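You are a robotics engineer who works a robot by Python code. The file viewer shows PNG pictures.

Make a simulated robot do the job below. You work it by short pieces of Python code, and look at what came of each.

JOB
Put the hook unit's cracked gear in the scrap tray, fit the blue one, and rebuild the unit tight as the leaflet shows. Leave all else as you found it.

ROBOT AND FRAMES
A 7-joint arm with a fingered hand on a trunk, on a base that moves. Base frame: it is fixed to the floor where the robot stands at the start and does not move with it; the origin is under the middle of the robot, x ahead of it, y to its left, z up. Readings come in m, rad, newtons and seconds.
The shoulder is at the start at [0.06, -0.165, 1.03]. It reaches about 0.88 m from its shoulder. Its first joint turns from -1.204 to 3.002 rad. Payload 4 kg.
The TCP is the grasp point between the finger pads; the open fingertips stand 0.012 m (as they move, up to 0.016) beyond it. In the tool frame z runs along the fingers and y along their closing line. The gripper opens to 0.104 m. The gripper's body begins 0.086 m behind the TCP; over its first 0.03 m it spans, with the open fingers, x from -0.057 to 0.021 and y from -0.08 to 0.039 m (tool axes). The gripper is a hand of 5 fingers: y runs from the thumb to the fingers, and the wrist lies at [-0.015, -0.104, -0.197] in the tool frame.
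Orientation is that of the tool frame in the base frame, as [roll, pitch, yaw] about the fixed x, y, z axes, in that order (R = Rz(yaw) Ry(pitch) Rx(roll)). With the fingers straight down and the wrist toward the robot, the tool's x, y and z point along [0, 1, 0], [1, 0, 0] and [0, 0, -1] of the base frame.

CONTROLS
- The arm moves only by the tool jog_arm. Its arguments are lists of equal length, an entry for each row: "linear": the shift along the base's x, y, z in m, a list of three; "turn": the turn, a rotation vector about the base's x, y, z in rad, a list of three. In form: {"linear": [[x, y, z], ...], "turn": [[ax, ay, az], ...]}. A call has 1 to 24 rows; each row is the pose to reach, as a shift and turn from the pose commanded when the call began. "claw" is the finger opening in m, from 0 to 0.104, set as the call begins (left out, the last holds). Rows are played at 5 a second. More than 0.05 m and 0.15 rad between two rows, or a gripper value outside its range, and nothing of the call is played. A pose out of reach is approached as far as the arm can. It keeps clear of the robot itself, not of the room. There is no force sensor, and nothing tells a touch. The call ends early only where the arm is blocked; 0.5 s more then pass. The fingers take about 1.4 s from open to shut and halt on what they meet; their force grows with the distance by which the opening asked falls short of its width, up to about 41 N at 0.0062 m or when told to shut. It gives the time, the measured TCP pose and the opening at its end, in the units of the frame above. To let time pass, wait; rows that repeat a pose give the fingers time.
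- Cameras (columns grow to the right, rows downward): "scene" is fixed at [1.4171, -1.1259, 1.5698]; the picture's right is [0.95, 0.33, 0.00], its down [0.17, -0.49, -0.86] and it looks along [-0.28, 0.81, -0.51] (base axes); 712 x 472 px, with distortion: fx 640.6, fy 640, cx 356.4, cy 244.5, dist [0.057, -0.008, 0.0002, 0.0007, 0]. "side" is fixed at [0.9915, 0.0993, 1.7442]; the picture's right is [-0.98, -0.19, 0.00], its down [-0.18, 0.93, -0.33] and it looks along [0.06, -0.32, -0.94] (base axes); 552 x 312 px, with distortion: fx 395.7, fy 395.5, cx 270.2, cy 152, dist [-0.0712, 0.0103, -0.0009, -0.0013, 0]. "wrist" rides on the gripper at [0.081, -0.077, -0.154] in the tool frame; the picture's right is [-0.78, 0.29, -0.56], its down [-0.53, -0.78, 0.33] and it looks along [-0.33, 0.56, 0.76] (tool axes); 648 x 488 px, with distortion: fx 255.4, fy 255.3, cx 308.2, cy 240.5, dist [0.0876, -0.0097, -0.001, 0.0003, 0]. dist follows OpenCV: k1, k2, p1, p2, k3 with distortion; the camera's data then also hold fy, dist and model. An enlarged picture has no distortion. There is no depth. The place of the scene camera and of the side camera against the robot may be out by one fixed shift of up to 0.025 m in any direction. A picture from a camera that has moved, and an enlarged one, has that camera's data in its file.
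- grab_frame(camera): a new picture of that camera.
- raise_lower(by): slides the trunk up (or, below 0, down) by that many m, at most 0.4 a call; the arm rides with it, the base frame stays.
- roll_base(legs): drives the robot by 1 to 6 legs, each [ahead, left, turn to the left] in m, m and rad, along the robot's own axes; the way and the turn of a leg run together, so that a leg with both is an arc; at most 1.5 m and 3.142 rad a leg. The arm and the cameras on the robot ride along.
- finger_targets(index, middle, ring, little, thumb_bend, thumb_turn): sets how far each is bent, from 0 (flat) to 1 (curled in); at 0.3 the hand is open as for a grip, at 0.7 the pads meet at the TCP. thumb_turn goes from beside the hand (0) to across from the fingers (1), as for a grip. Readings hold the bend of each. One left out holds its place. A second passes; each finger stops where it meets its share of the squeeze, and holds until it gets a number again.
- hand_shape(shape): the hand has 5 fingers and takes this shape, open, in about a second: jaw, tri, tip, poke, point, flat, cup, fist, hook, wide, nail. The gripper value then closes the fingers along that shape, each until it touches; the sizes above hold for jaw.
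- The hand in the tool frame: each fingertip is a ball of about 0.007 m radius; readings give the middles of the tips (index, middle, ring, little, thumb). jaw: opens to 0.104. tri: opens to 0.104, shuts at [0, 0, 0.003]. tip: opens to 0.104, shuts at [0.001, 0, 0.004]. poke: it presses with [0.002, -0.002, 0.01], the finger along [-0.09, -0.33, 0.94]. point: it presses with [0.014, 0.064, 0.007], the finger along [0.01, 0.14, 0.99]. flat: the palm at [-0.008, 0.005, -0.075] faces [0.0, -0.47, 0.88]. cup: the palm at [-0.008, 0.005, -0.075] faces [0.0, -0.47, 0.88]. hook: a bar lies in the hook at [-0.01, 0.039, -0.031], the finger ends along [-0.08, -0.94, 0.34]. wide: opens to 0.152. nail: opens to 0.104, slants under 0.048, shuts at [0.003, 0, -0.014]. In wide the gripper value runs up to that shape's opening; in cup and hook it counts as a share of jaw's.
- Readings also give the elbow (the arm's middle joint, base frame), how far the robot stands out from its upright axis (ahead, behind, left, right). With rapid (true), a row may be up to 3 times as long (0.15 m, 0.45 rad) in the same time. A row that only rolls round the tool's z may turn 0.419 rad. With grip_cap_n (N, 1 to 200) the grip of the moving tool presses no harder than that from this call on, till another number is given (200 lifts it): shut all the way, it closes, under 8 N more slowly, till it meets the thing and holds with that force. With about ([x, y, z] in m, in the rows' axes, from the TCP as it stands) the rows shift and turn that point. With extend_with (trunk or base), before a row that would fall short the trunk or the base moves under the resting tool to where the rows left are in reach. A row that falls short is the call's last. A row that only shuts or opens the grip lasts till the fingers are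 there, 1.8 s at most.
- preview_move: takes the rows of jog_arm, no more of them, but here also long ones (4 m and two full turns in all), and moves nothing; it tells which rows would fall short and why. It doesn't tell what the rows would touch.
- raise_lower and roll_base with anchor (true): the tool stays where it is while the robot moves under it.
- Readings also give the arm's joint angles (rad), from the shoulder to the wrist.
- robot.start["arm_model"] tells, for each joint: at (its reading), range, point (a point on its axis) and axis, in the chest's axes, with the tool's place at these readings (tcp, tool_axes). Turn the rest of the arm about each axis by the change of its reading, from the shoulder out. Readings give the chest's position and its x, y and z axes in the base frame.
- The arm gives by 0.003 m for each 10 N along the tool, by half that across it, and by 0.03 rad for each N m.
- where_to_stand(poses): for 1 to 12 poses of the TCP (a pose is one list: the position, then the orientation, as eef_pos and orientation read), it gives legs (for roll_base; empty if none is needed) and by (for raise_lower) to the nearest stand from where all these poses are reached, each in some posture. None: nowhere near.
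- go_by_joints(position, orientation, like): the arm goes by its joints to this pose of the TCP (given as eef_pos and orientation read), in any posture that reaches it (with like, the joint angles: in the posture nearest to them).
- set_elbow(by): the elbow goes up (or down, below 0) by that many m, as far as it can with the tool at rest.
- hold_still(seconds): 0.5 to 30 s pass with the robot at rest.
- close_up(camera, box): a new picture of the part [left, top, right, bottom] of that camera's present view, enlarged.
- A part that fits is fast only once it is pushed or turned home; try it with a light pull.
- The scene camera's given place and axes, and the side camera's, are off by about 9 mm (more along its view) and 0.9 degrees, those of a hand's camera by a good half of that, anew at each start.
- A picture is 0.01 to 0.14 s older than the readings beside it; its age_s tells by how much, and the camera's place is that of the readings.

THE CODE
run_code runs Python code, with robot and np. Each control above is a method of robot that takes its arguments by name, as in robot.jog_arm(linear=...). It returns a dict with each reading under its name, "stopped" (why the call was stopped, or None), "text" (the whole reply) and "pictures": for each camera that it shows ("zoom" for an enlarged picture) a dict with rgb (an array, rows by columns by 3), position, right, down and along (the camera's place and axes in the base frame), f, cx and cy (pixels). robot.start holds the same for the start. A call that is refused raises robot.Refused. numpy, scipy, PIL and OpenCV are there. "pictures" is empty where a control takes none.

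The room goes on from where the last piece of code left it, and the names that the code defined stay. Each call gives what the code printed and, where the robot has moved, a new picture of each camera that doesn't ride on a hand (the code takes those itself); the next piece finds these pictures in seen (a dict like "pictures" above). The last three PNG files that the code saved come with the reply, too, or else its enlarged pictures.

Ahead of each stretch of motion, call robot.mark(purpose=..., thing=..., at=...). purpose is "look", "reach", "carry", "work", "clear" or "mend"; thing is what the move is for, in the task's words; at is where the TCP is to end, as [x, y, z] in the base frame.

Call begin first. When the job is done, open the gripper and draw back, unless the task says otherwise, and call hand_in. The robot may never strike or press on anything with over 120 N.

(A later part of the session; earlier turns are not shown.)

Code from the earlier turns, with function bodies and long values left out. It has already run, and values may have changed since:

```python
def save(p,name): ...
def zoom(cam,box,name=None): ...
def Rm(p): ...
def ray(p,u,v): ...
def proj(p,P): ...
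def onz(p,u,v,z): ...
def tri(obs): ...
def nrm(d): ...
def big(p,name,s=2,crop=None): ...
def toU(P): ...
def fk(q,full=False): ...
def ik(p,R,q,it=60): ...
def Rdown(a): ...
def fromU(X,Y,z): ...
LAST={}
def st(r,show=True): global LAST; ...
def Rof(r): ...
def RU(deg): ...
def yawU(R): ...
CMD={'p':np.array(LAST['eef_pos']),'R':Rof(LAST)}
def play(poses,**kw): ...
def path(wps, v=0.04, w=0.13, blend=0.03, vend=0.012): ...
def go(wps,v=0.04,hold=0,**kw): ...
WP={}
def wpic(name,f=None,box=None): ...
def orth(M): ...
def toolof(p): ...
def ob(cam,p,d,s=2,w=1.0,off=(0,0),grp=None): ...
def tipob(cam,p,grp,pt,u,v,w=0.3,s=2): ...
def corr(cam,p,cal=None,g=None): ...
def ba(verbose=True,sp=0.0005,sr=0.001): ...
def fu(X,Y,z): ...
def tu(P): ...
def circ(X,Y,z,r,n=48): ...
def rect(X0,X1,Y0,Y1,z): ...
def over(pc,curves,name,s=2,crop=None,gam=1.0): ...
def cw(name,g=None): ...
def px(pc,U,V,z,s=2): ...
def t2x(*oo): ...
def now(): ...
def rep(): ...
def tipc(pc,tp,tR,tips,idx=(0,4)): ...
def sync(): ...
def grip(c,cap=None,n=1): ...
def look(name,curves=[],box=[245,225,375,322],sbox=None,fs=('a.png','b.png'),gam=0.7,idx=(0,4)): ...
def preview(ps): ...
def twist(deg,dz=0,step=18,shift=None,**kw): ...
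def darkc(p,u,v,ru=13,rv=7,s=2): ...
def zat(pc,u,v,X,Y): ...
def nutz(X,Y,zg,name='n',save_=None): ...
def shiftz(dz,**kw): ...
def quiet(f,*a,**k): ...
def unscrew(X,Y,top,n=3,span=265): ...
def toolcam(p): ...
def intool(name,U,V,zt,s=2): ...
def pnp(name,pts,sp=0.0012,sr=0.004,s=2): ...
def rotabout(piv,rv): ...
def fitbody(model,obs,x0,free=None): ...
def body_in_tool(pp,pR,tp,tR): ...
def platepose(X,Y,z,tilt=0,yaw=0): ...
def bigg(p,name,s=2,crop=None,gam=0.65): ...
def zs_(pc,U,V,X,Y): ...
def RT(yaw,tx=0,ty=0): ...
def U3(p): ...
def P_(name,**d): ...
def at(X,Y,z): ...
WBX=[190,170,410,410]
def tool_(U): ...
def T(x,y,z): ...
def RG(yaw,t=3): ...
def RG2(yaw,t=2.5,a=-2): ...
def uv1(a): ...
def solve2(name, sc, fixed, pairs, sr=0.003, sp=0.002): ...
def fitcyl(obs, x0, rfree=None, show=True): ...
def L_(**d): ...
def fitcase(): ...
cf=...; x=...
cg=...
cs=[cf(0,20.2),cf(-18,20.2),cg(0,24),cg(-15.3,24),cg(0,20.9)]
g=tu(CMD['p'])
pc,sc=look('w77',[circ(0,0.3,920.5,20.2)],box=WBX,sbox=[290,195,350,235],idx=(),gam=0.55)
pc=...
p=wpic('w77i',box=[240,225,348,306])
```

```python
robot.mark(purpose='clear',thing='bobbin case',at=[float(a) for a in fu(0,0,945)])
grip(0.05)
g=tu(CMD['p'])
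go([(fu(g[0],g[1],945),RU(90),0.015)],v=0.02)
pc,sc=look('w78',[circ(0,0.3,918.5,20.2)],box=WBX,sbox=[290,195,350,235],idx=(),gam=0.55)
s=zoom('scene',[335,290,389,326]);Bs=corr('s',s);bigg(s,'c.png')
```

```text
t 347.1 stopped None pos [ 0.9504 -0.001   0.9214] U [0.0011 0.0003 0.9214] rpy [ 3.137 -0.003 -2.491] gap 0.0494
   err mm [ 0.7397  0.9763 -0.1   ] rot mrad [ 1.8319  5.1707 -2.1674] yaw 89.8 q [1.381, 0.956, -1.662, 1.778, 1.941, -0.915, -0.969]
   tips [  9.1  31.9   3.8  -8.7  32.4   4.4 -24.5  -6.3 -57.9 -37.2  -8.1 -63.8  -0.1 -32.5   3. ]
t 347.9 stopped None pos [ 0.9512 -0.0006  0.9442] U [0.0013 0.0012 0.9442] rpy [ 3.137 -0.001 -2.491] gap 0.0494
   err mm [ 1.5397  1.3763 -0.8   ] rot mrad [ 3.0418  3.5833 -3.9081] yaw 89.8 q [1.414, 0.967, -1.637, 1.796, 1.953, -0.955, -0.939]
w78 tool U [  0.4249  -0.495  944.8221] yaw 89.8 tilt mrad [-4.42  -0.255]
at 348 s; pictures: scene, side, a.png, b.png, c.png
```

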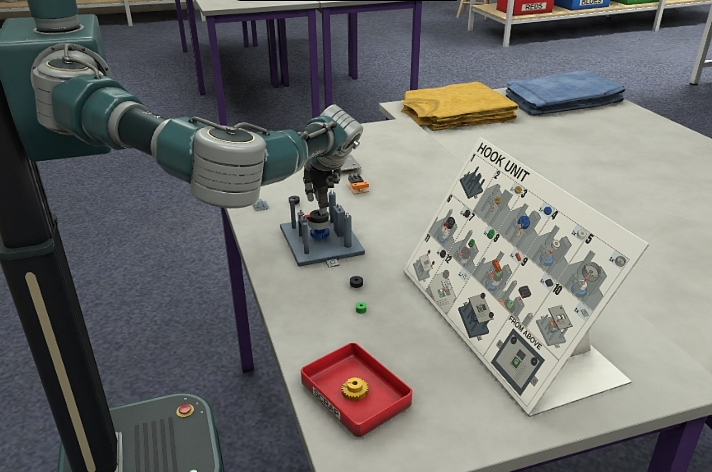

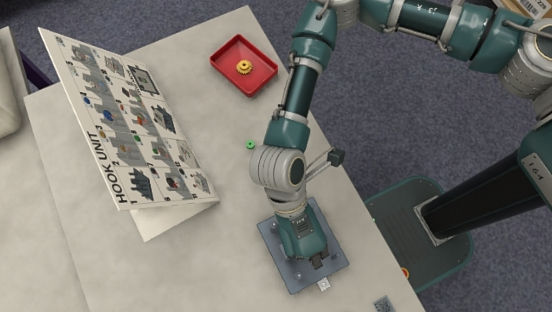

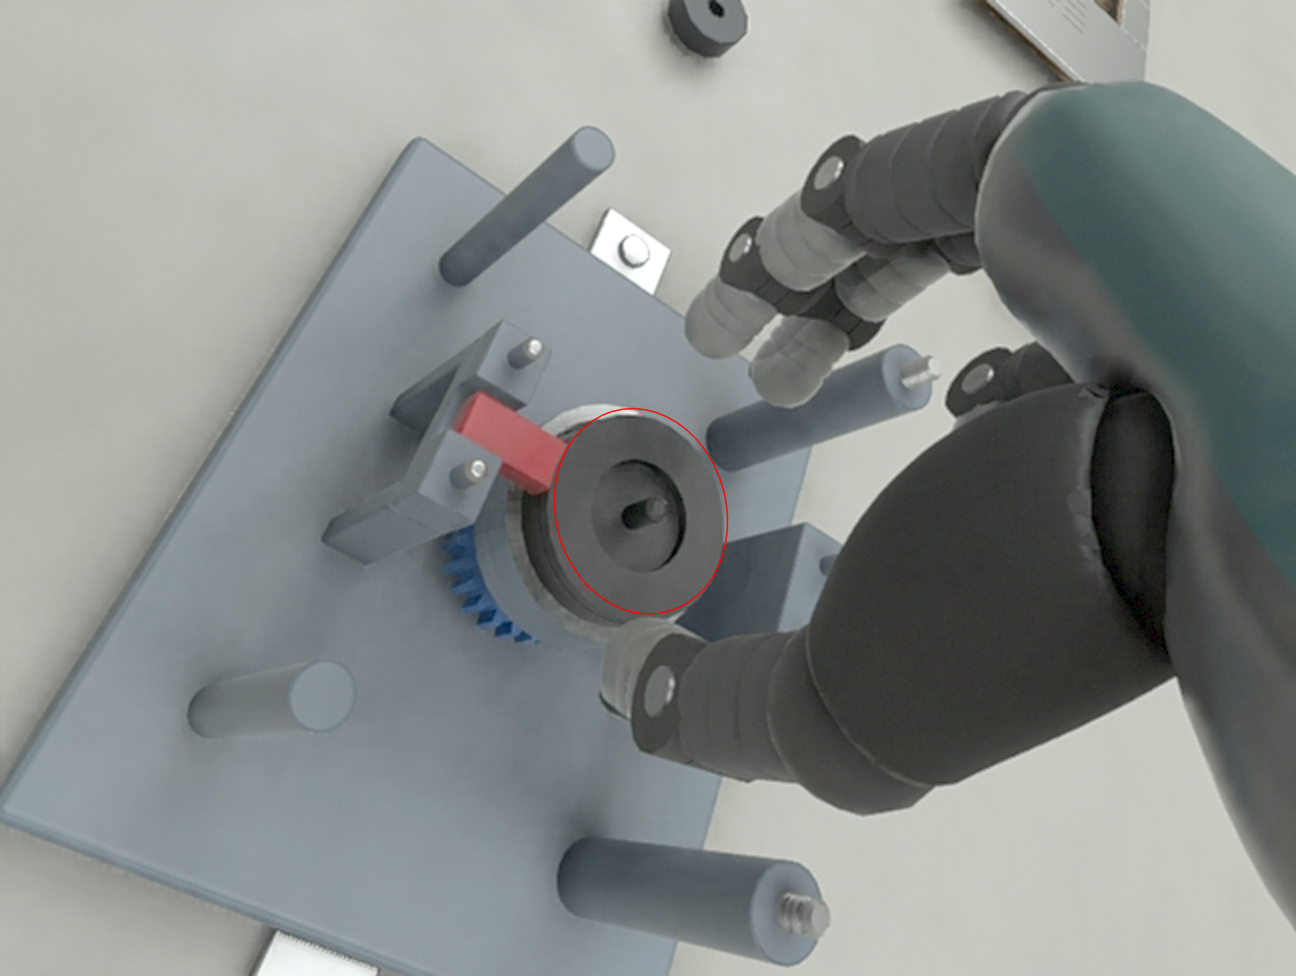

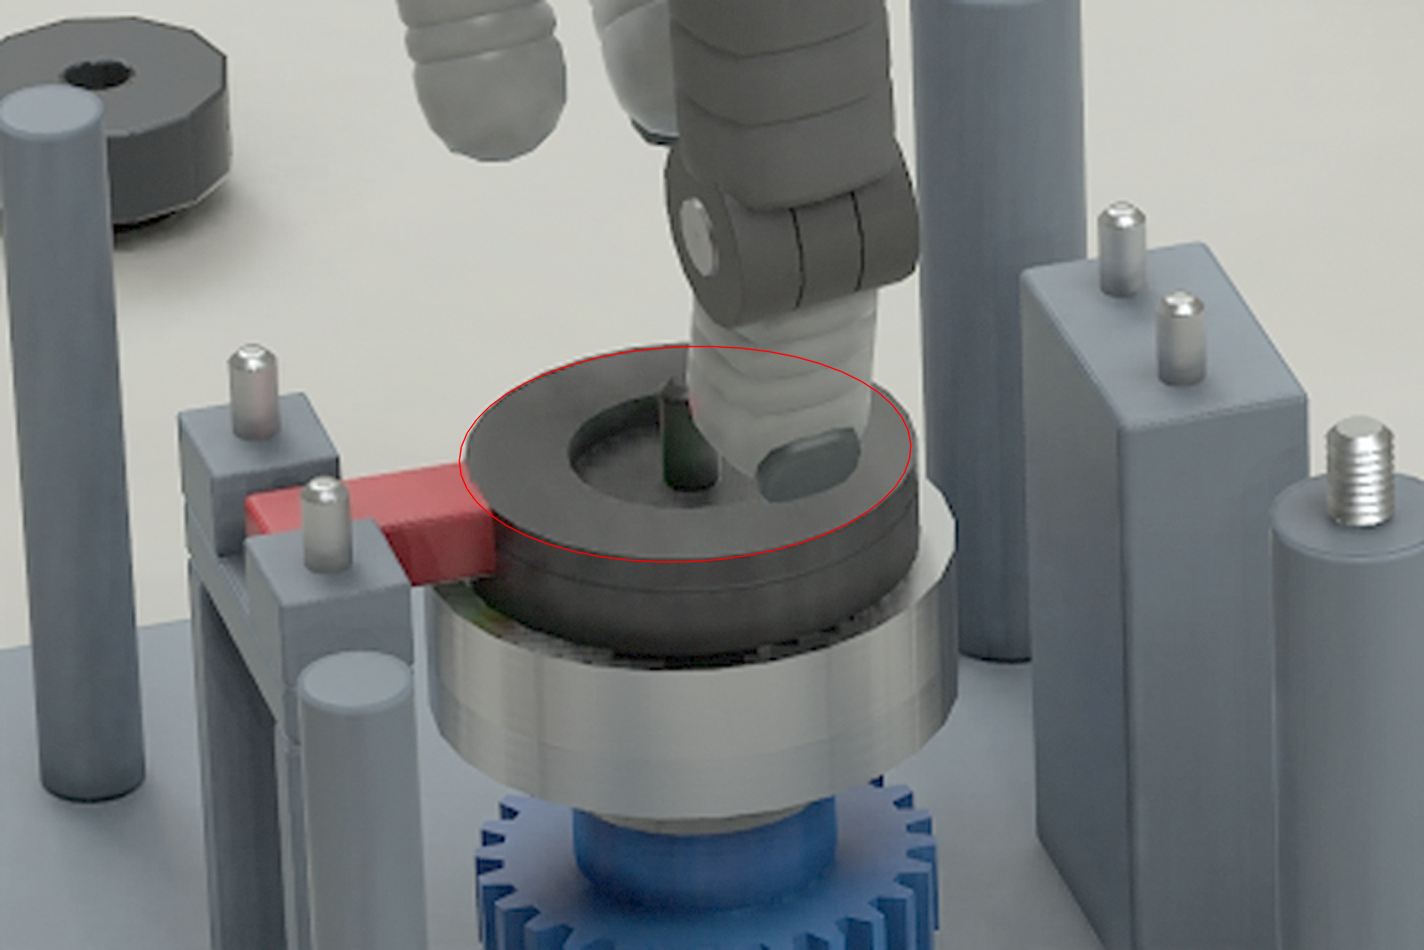

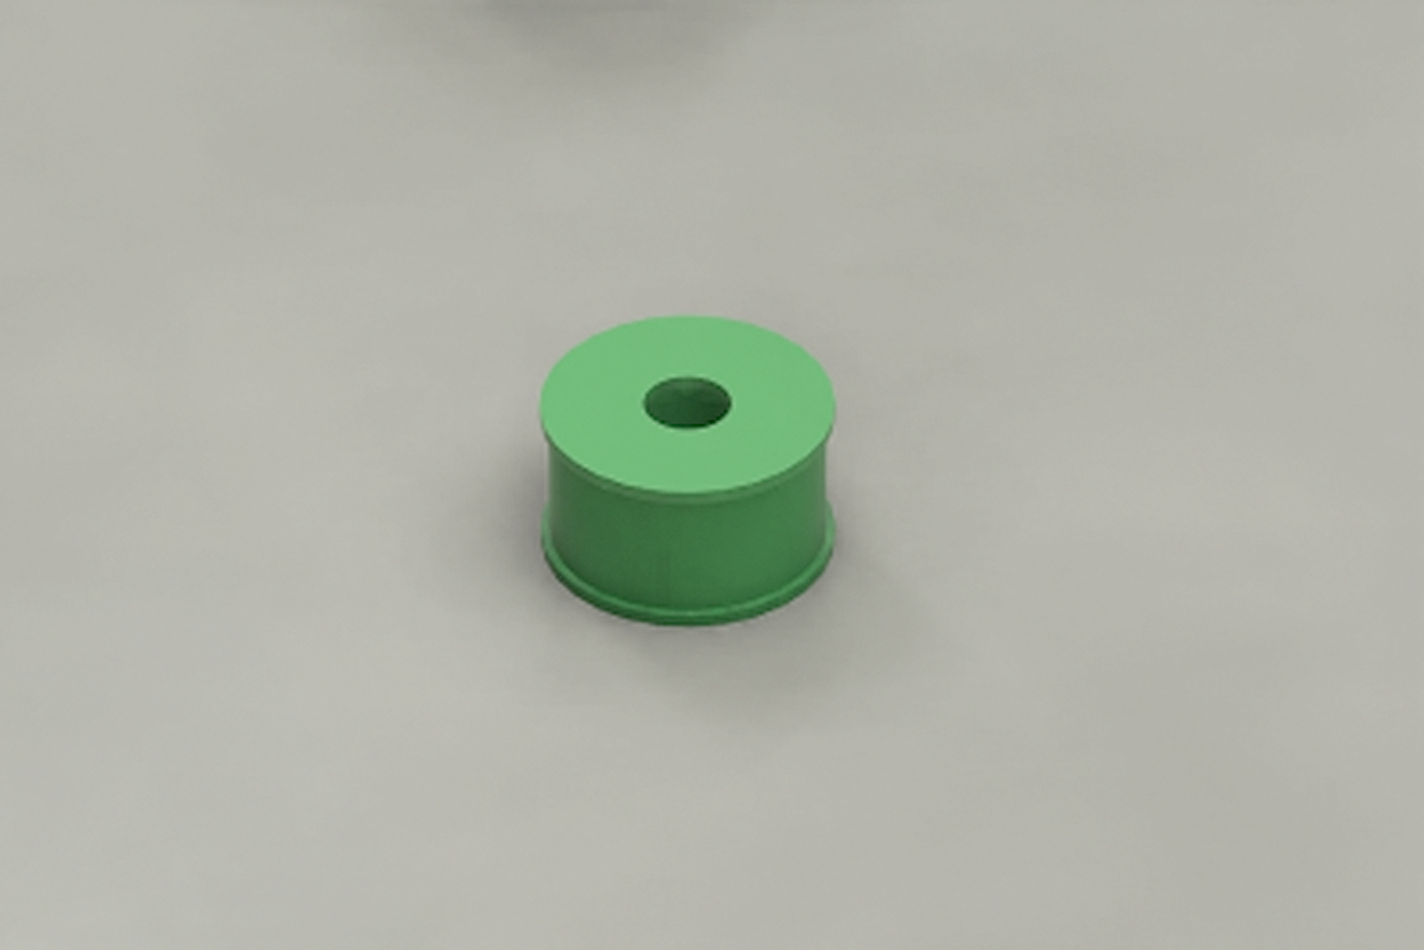

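```python
b0=px(Bs,688,537,850.5);B=zs_(Bs,687,403,b0[0],b0[1]);print(b0,B)
robot.mark(purpose='reach',thing='bobbin',at=[float(a) for a in fu(B[0],B[1],B[2]+1.8)])
g=tu(CMD['p']);X,Y=B[0]+4.0,B[1]-0.2
go([(fu(g[0]+3,g[1],958),RU(90)),(fu(35,0,968),RU(90)),(fu(225,Y,950),RU(90)),(fu(X,Y,912),RU(90)),(fu(X,Y,880),RU(90)),(fu(X,Y,B[2]+2.2),RU(90),0.008)],v=0.045,claw=0.035)
pc,sc=look('w79',[circ(*B,10.2)],box=WBX,sbox=[330,282,390,322],idx=())
s=zoom('side',[275,224,335,258]);CASEd=corr('d',s);over(CASEd,[circ(0,0.3,918.5,20.2),np.array([fu(0,0.3,925.6)])],'c.png',gam=0.6)
```

```text
[263.2534   5.2321 850.5   ] [263.2495   5.2205 862.136 ]
t 350.7 stopped None pos [ 1.1155 -0.2073  0.8622] U [0.2653 0.0057 0.8622] rpy [ 3.137 -0.003 -2.491] gap 0.0348
   err mm [-0.6262  1.9755 -2.136 ] rot mrad [ 1.8274  5.1723 -3.9127] yaw 89.8 q [1.215, 1.171, -1.595, 1.213, 2.25, -1.246, -1.775]
w79 tool U [266.4116   3.5968 863.2921] yaw 89.86 tilt mrad [-4.5278 -1.9686]
at 351 s; pictures: scene, side, a.png, b.png, c.png
```

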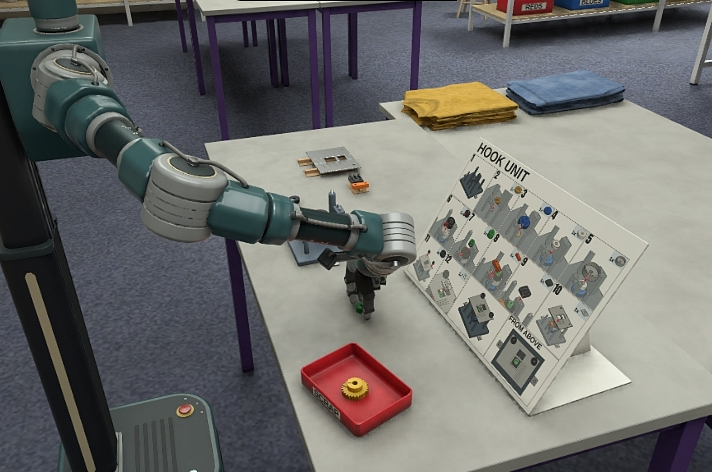

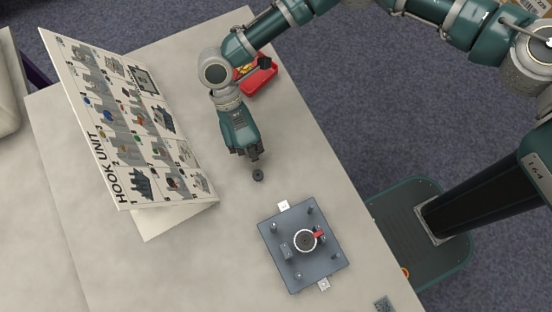

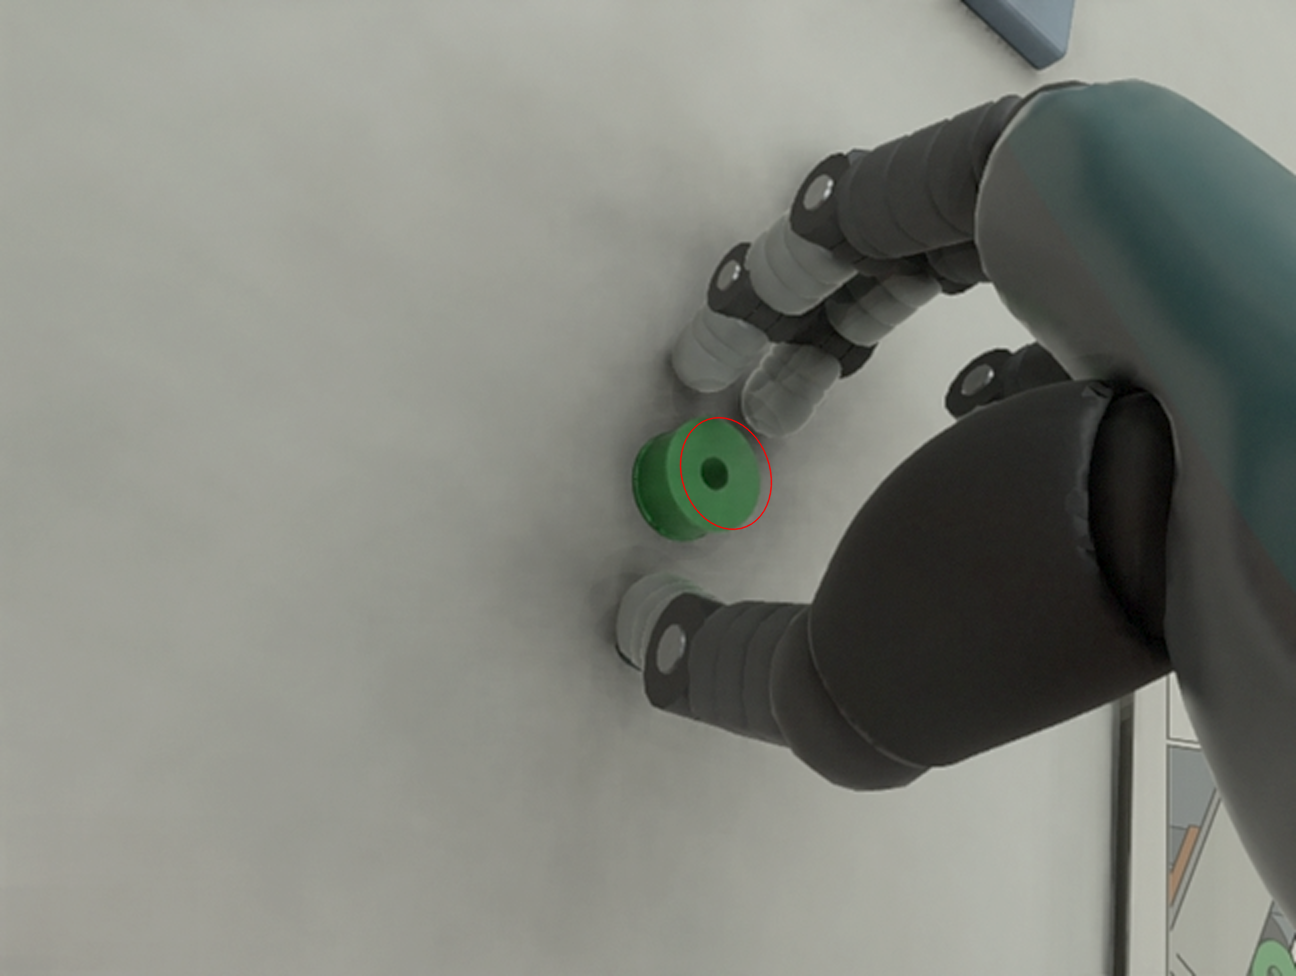

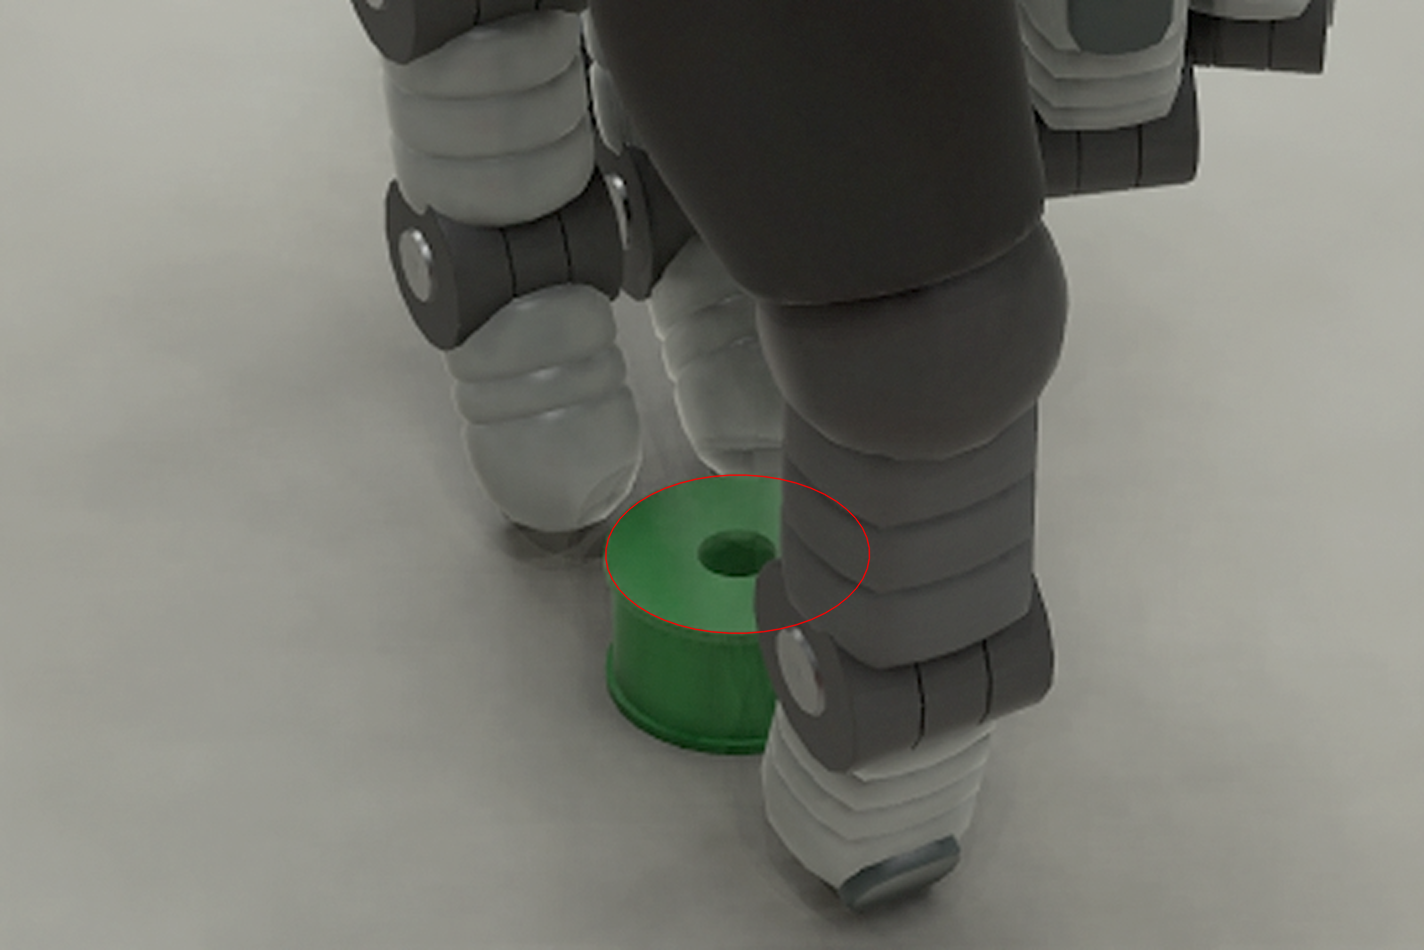

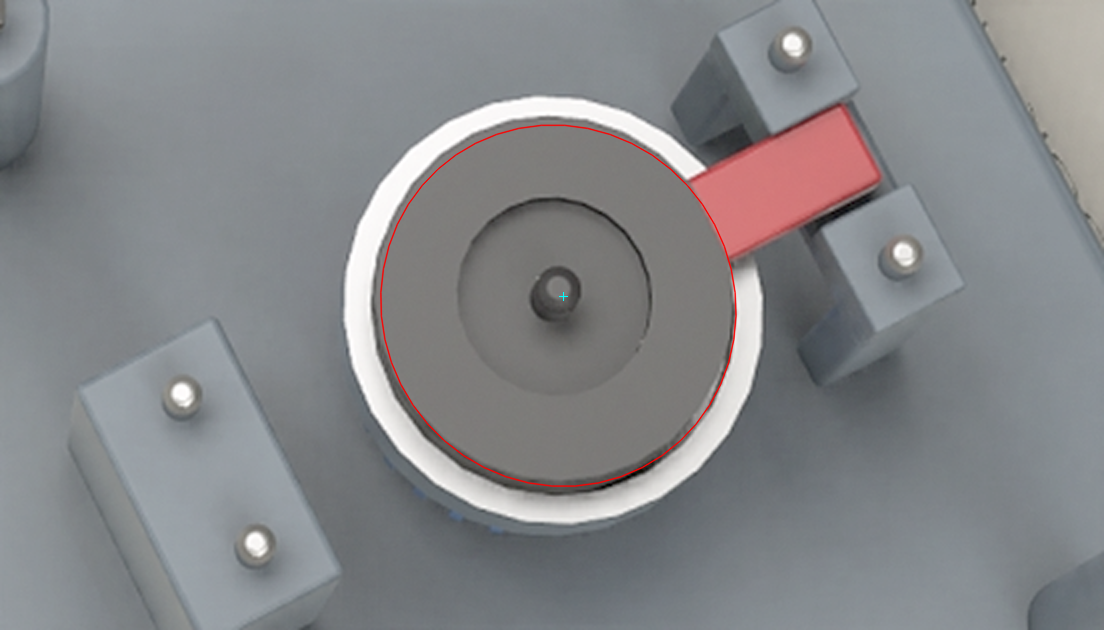

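```python
tp,tR,pc=solve2('w79',sc,[(fu(*B),(714,473))],[((729,274),(416,265)),((671,648),(800,670))])
it=tR.T@(fu(*B)-tp)*1000;print('bobbin in tool',it)
d=B+[0.8,0,1.8]-tu(tp);print(d);assert np.abs(d).max()<3.5
if np.abs(d).max()>0.9: play([(fu(*(tu(CMD['p'])+d)),CMD['R'])])
grip(0.0,cap=6)
assert 0.008<LAST['finger_gap']<0.02
robot.mark(purpose='carry',thing='bobbin',at=[float(a) for a in fu(0.5,0.3,931)])
g=tu(CMD['p'])
go([(fu(g[0],g[1],876),RU(90),0.012),(fu(g[0]-2,g[1],912),RU(90)),(fu(215,4,962),RU(90)),(fu(25,1,972),RU(90)),(fu(3.3,0.3,962),RU(90)),(fu(3.3,0.3,944),RU(90),0.01)],v=0.04)
pc,sc=look('w80',[],box=WBX,sbox=[290,190,350,230],idx=(),gam=0.6)
print(np.array(LAST['fingertips'])*1000)
```

```text
w79 tool [265.6962   5.0931 864.729 ] vs cmd [-1.5533  0.0726  0.3931] yaw 89.88 tilt [-4.4 -1.7] res [ 0.6  0.1 -0.5 -0.1]
bobbin in tool [-0.1264  2.4355  2.6036]
[-1.6467  0.1274 -0.7931]
t 351.2 stopped None pos [ 1.116  -0.2066  0.8607] U [0.2651 0.0065 0.8607] rpy [ 3.137 -0.001 -2.491] gap 0.0352
   err mm [ 0.7751  1.2915 -2.8429] rot mrad [ 3.0418  3.5833 -3.9081] yaw 89.8 q [1.213, 1.171, -1.595, 1.218, 2.248, -1.243, -1.772]
t 353.0 stopped None pos [ 1.1162 -0.2065  0.8611] U [0.2651 0.0068 0.8611] rpy [ 3.139 -0.001 -2.491] gap 0.0105
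   err mm [ 0.9751  1.3915 -2.4429] rot mrad [ 1.4528  2.3688 -3.9071] yaw 89.8 q [1.215, 1.171, -1.595, 1.218, 2.246, -1.243, -1.77]
   tips [  9.6  10.9   4.4  -8.1  10.8   4.2 -25.   -6.4 -59.7 -34.6  -7.7 -66.9  -0.1 -17.4   3.2]
t 356.0 stopped None pos [ 0.9499 -0.0023  0.9441] U [ 0.0019 -0.0009  0.9441] rpy [ 3.137 -0.003 -2.491] gap 0.0106
   err mm [-1.7989  0.4439  0.1   ] rot mrad [ 1.8274  5.1723 -3.9127] yaw 89.8 q [1.396, 0.974, -1.618, 1.798, 1.944, -0.963, -0.941]
w80 tool U [  2.3324  -2.0437 944.6024] yaw 89.79 tilt mrad [-4.0303 -1.3551]
[[  9.6  10.9   4.4]
 [ -8.1  10.8   4.2]
 [-25.1  -5.4 -64.8]
 [-37.   -4.6 -69.8]
 [ -0.1 -17.4   3.2]]
at 356 s; pictures: scene, side, a.png, b.png
```

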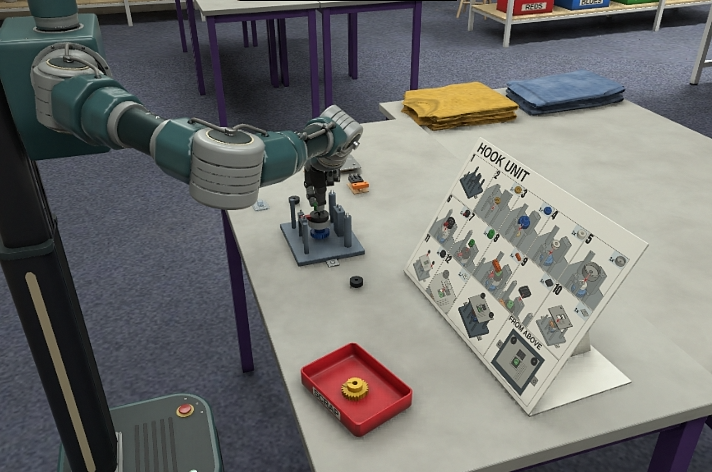

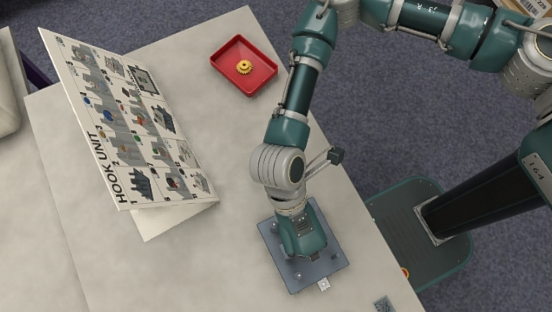

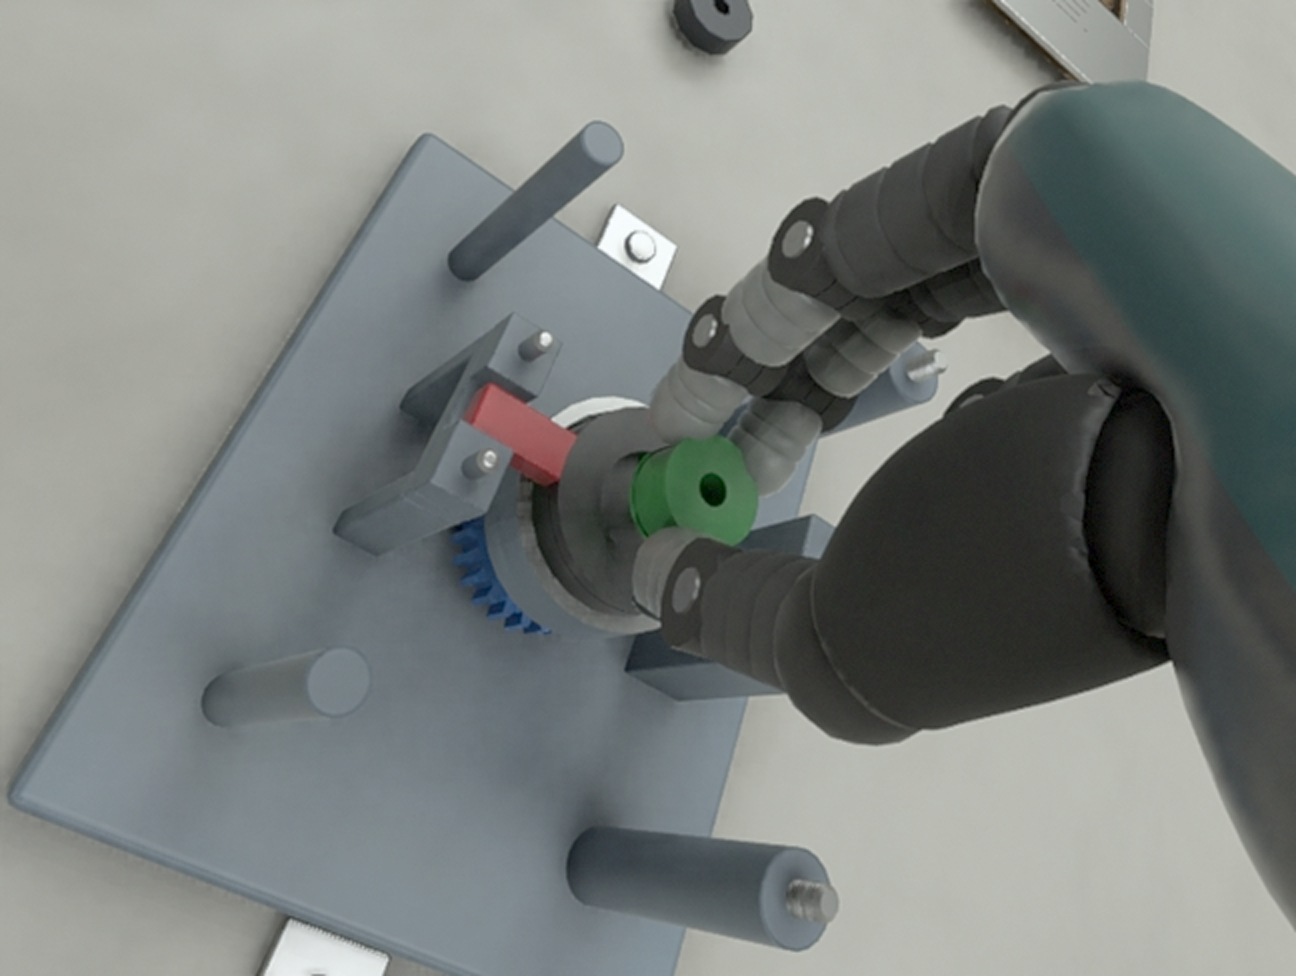

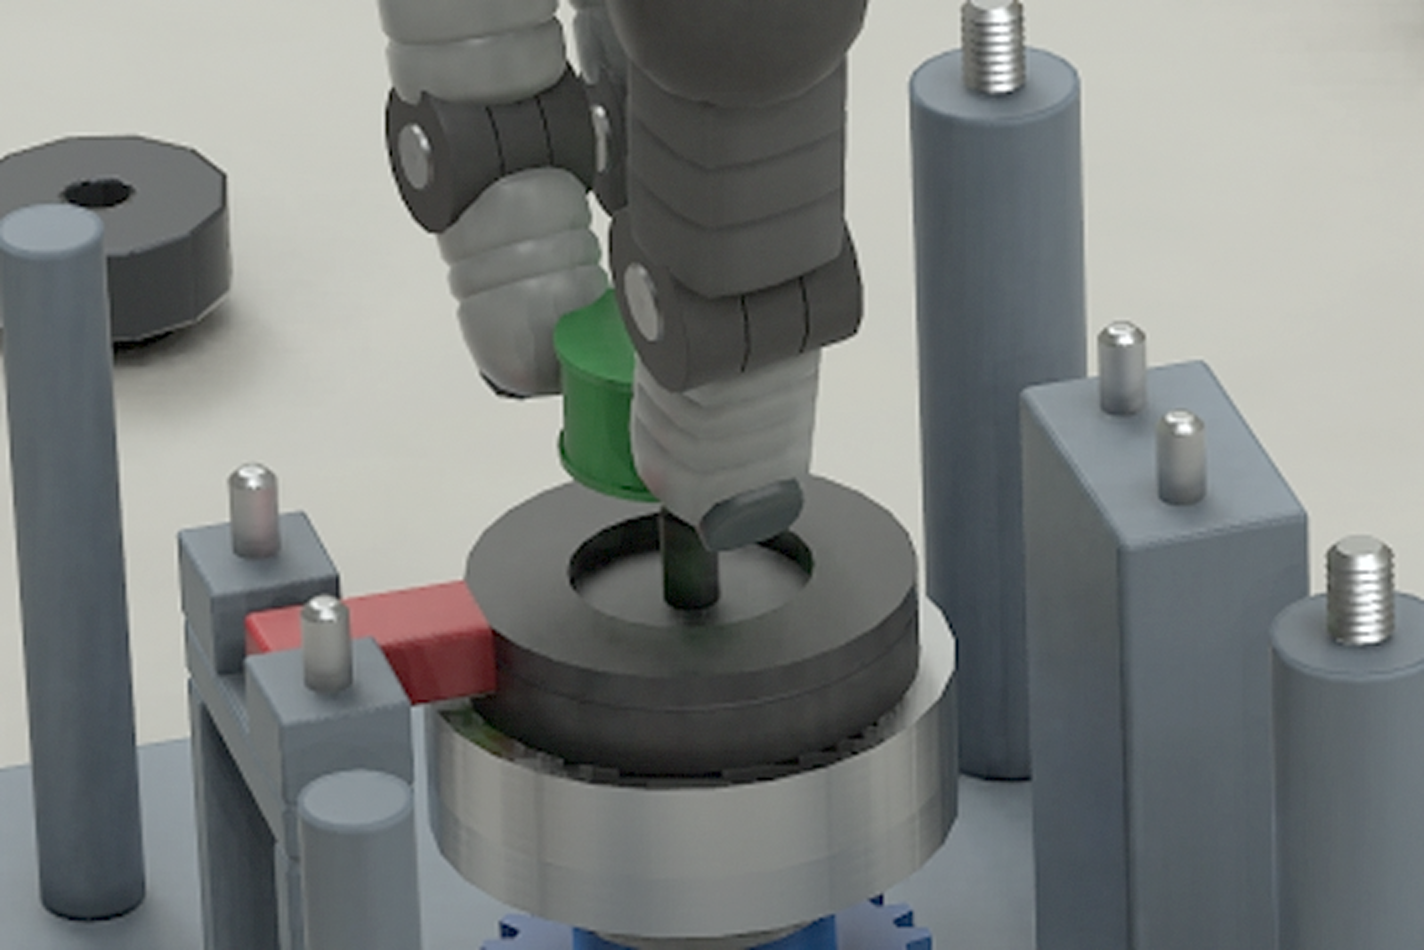

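```python
s8=corr('s',WP['w78s'])
_,_,p8=solve2('w78',s8,L_(postFL=(593,150),postFR=(323,695),boltL=(634,250),gpL=(535,347),gpR=(477,468),studR=(817,917)),[((659,690),(698,237))])
y,cg=fitcyl([(s8,[(465,455),(914,440),(690,558),(560,542),(850,522),(600,355),(680,343)],0,20.2),(p8,[(551,505),(625,416),(700,443),(726,520),(690,607),(600,607)],0,20.2),(p8,[(654,510)],7,0)],[0,0,918.5])
print(t2x((p8,654,510),(s8,687,387)))
tp,tR,pc=solve2('w80',sc,L_(postFL=(602,145),postFR=(338,681),boltL=(640,245),gpL=(543,340),gpR=(487,459),studR=(825,903)),[((706,330),(417,156)),((686,589),(644,302))])
x,cf=fitcyl([(sc,[(554,340),(575,368),(625,381)],0,10.2),(sc,[(559,452),(590,485),(650,501)],-11.8,10.2),(pc,[(665,478),(708,435),(757,505),(745,540),(676,522)],0,10.2),(pc,[(630,492),(640,463),(640,528)],-11.8,10.2),(pc,[(713,490)],0,0)],[0,0,942])
print('bottom',x[:2]-11.8*x[3:5])
cs=[cf(0,10.2),cf(-11.8,10.2),cg(0,20.2),cg(-2.8,2.5),cg(6,2.5)]
over(sc,cs,'b.png',gam=0.6);over(pc,cs,'a.png',s=4,crop=[800,600,1800,1400],gam=0.6)
```

```text
w78 tool [ -0.7976   0.5621 945.2427] vs cmd [-4.0976  0.2621  1.2427] yaw 89.85 tilt [-4.9  0.9] res [-0.6 -0.3 -0.9 -0.5 -0.1 -0.3  0.5  0.5  1.3  0.9  0.4 -0.3 -0.7]
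centre [  0.4795   0.82   919.0623] lean deg (top toward +X,+Y) [ 0.1091 -0.5767] r [] rms 1.42
(array([  1.2742,   0.3031, 925.6746]), array([0.17, 0.17]))
w80 tool [  1.6602  -0.5206 945.3323] vs cmd [-1.6398 -0.8206  1.3323] yaw 89.84 tilt [-3.8  0.1] res [-1.2 -0.5 -1.3 -0.1 -0.2  0.1  1.8  0.2  1.9  0.9  0.2 -0.3 -0.8 -0.7]
centre [  3.5767  -1.0958 945.0642] lean deg (top toward +X,+Y) [ 1.6961 -1.0015] r [] rms 0.73
bottom [ 3.2274 -0.8896]
at 356 s; pictures: b.png, a.png
```

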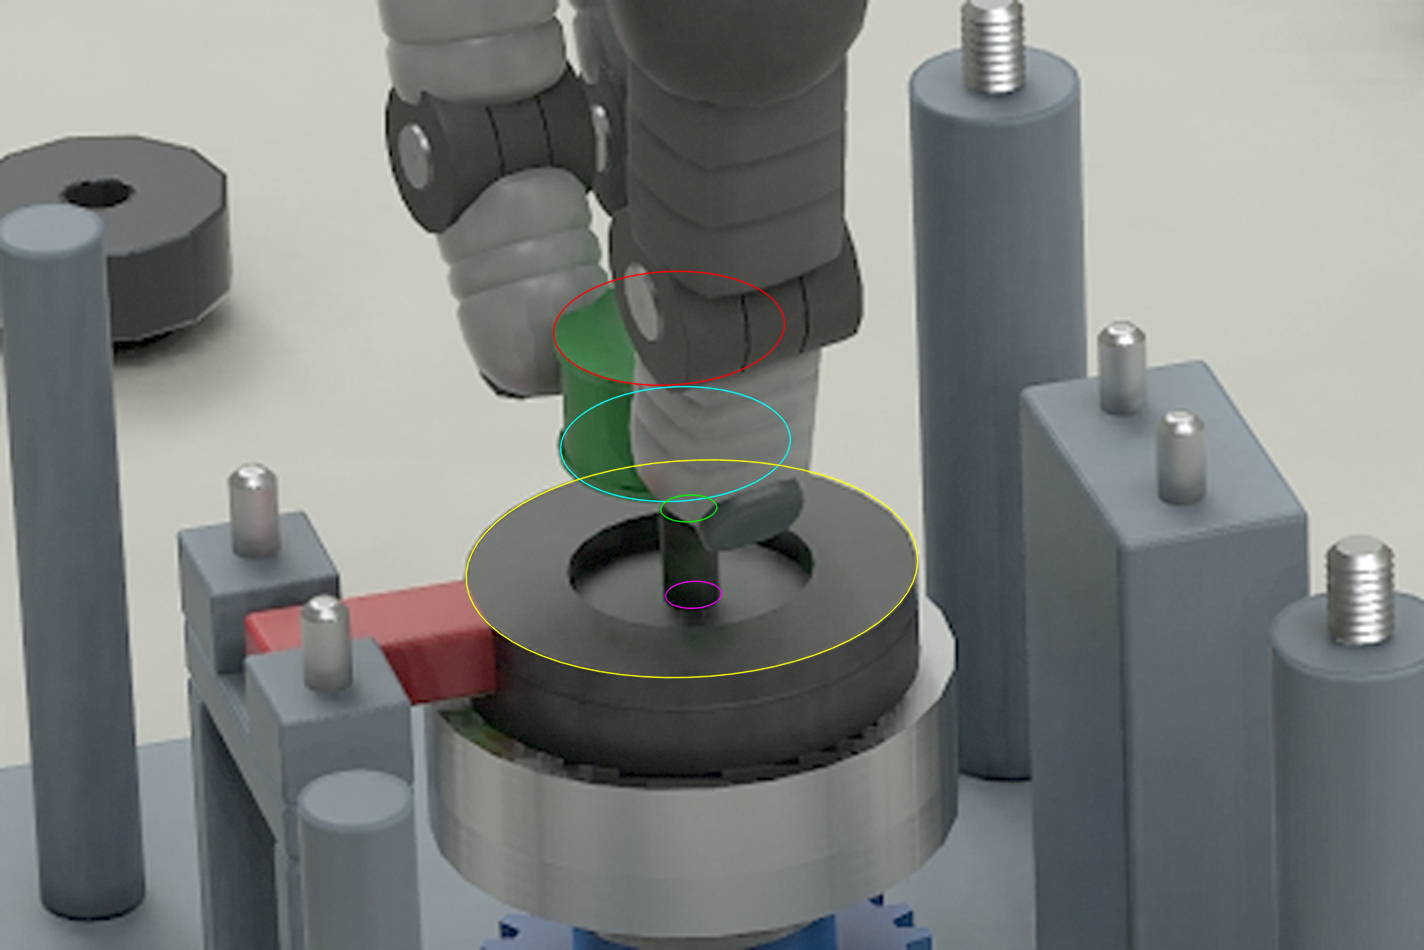

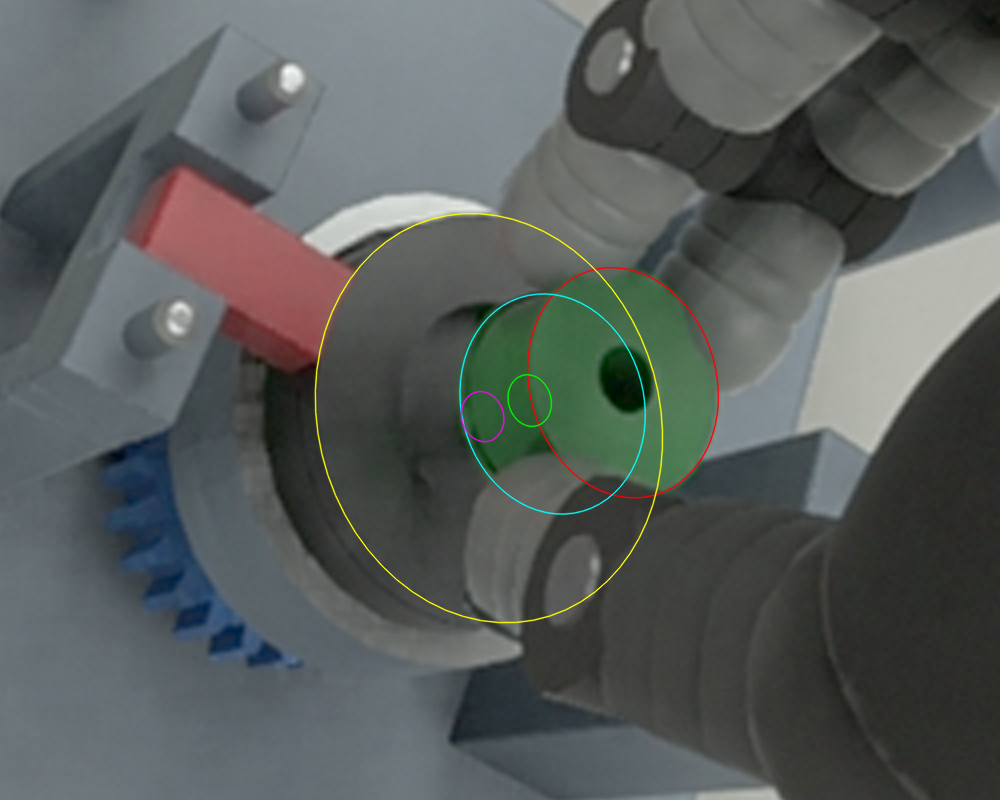

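```python
g=tu(CMD['p'])
go([(fu(g[0]-2.5,g[1]+1.55,941),RU(90),0.003),(fu(g[0]-2.5,g[1]+1.55,930.6),RU(90),0.003)],v=0.003)
pc,sc=look('w81',[circ(0.75,0.6,931.5,10.2)],box=WBX,sbox=[290,190,350,230],idx=(),gam=0.6)
print(np.array(LAST['fingertips'])*1000)
```

```text
t 357.5 stopped None pos [0.9516 0.0022 0.9304] U [-0.0007  0.0032  0.9304] rpy [ 3.137 -0.001 -2.491] gap 0.011
   err mm [ 0.1933  2.0169 -0.2   ] rot mrad [ 3.0418  3.5833 -3.9081] yaw 89.8 q [1.391, 0.955, -1.653, 1.777, 1.946, -0.93, -0.958]
w81 tool U [ -1.0566   0.189  931.8376] yaw 89.87 tilt mrad [-3.4421 -0.3625]
[[  9.2  12.1   4. ]
 [ -8.1  10.8   4.2]
 [-25.2  -4.9 -65.6]
 [-37.   -5.1 -71.4]
 [  1.  -16.5   3.7]]
at 357 s; pictures: scene, side, a.png, b.png
```

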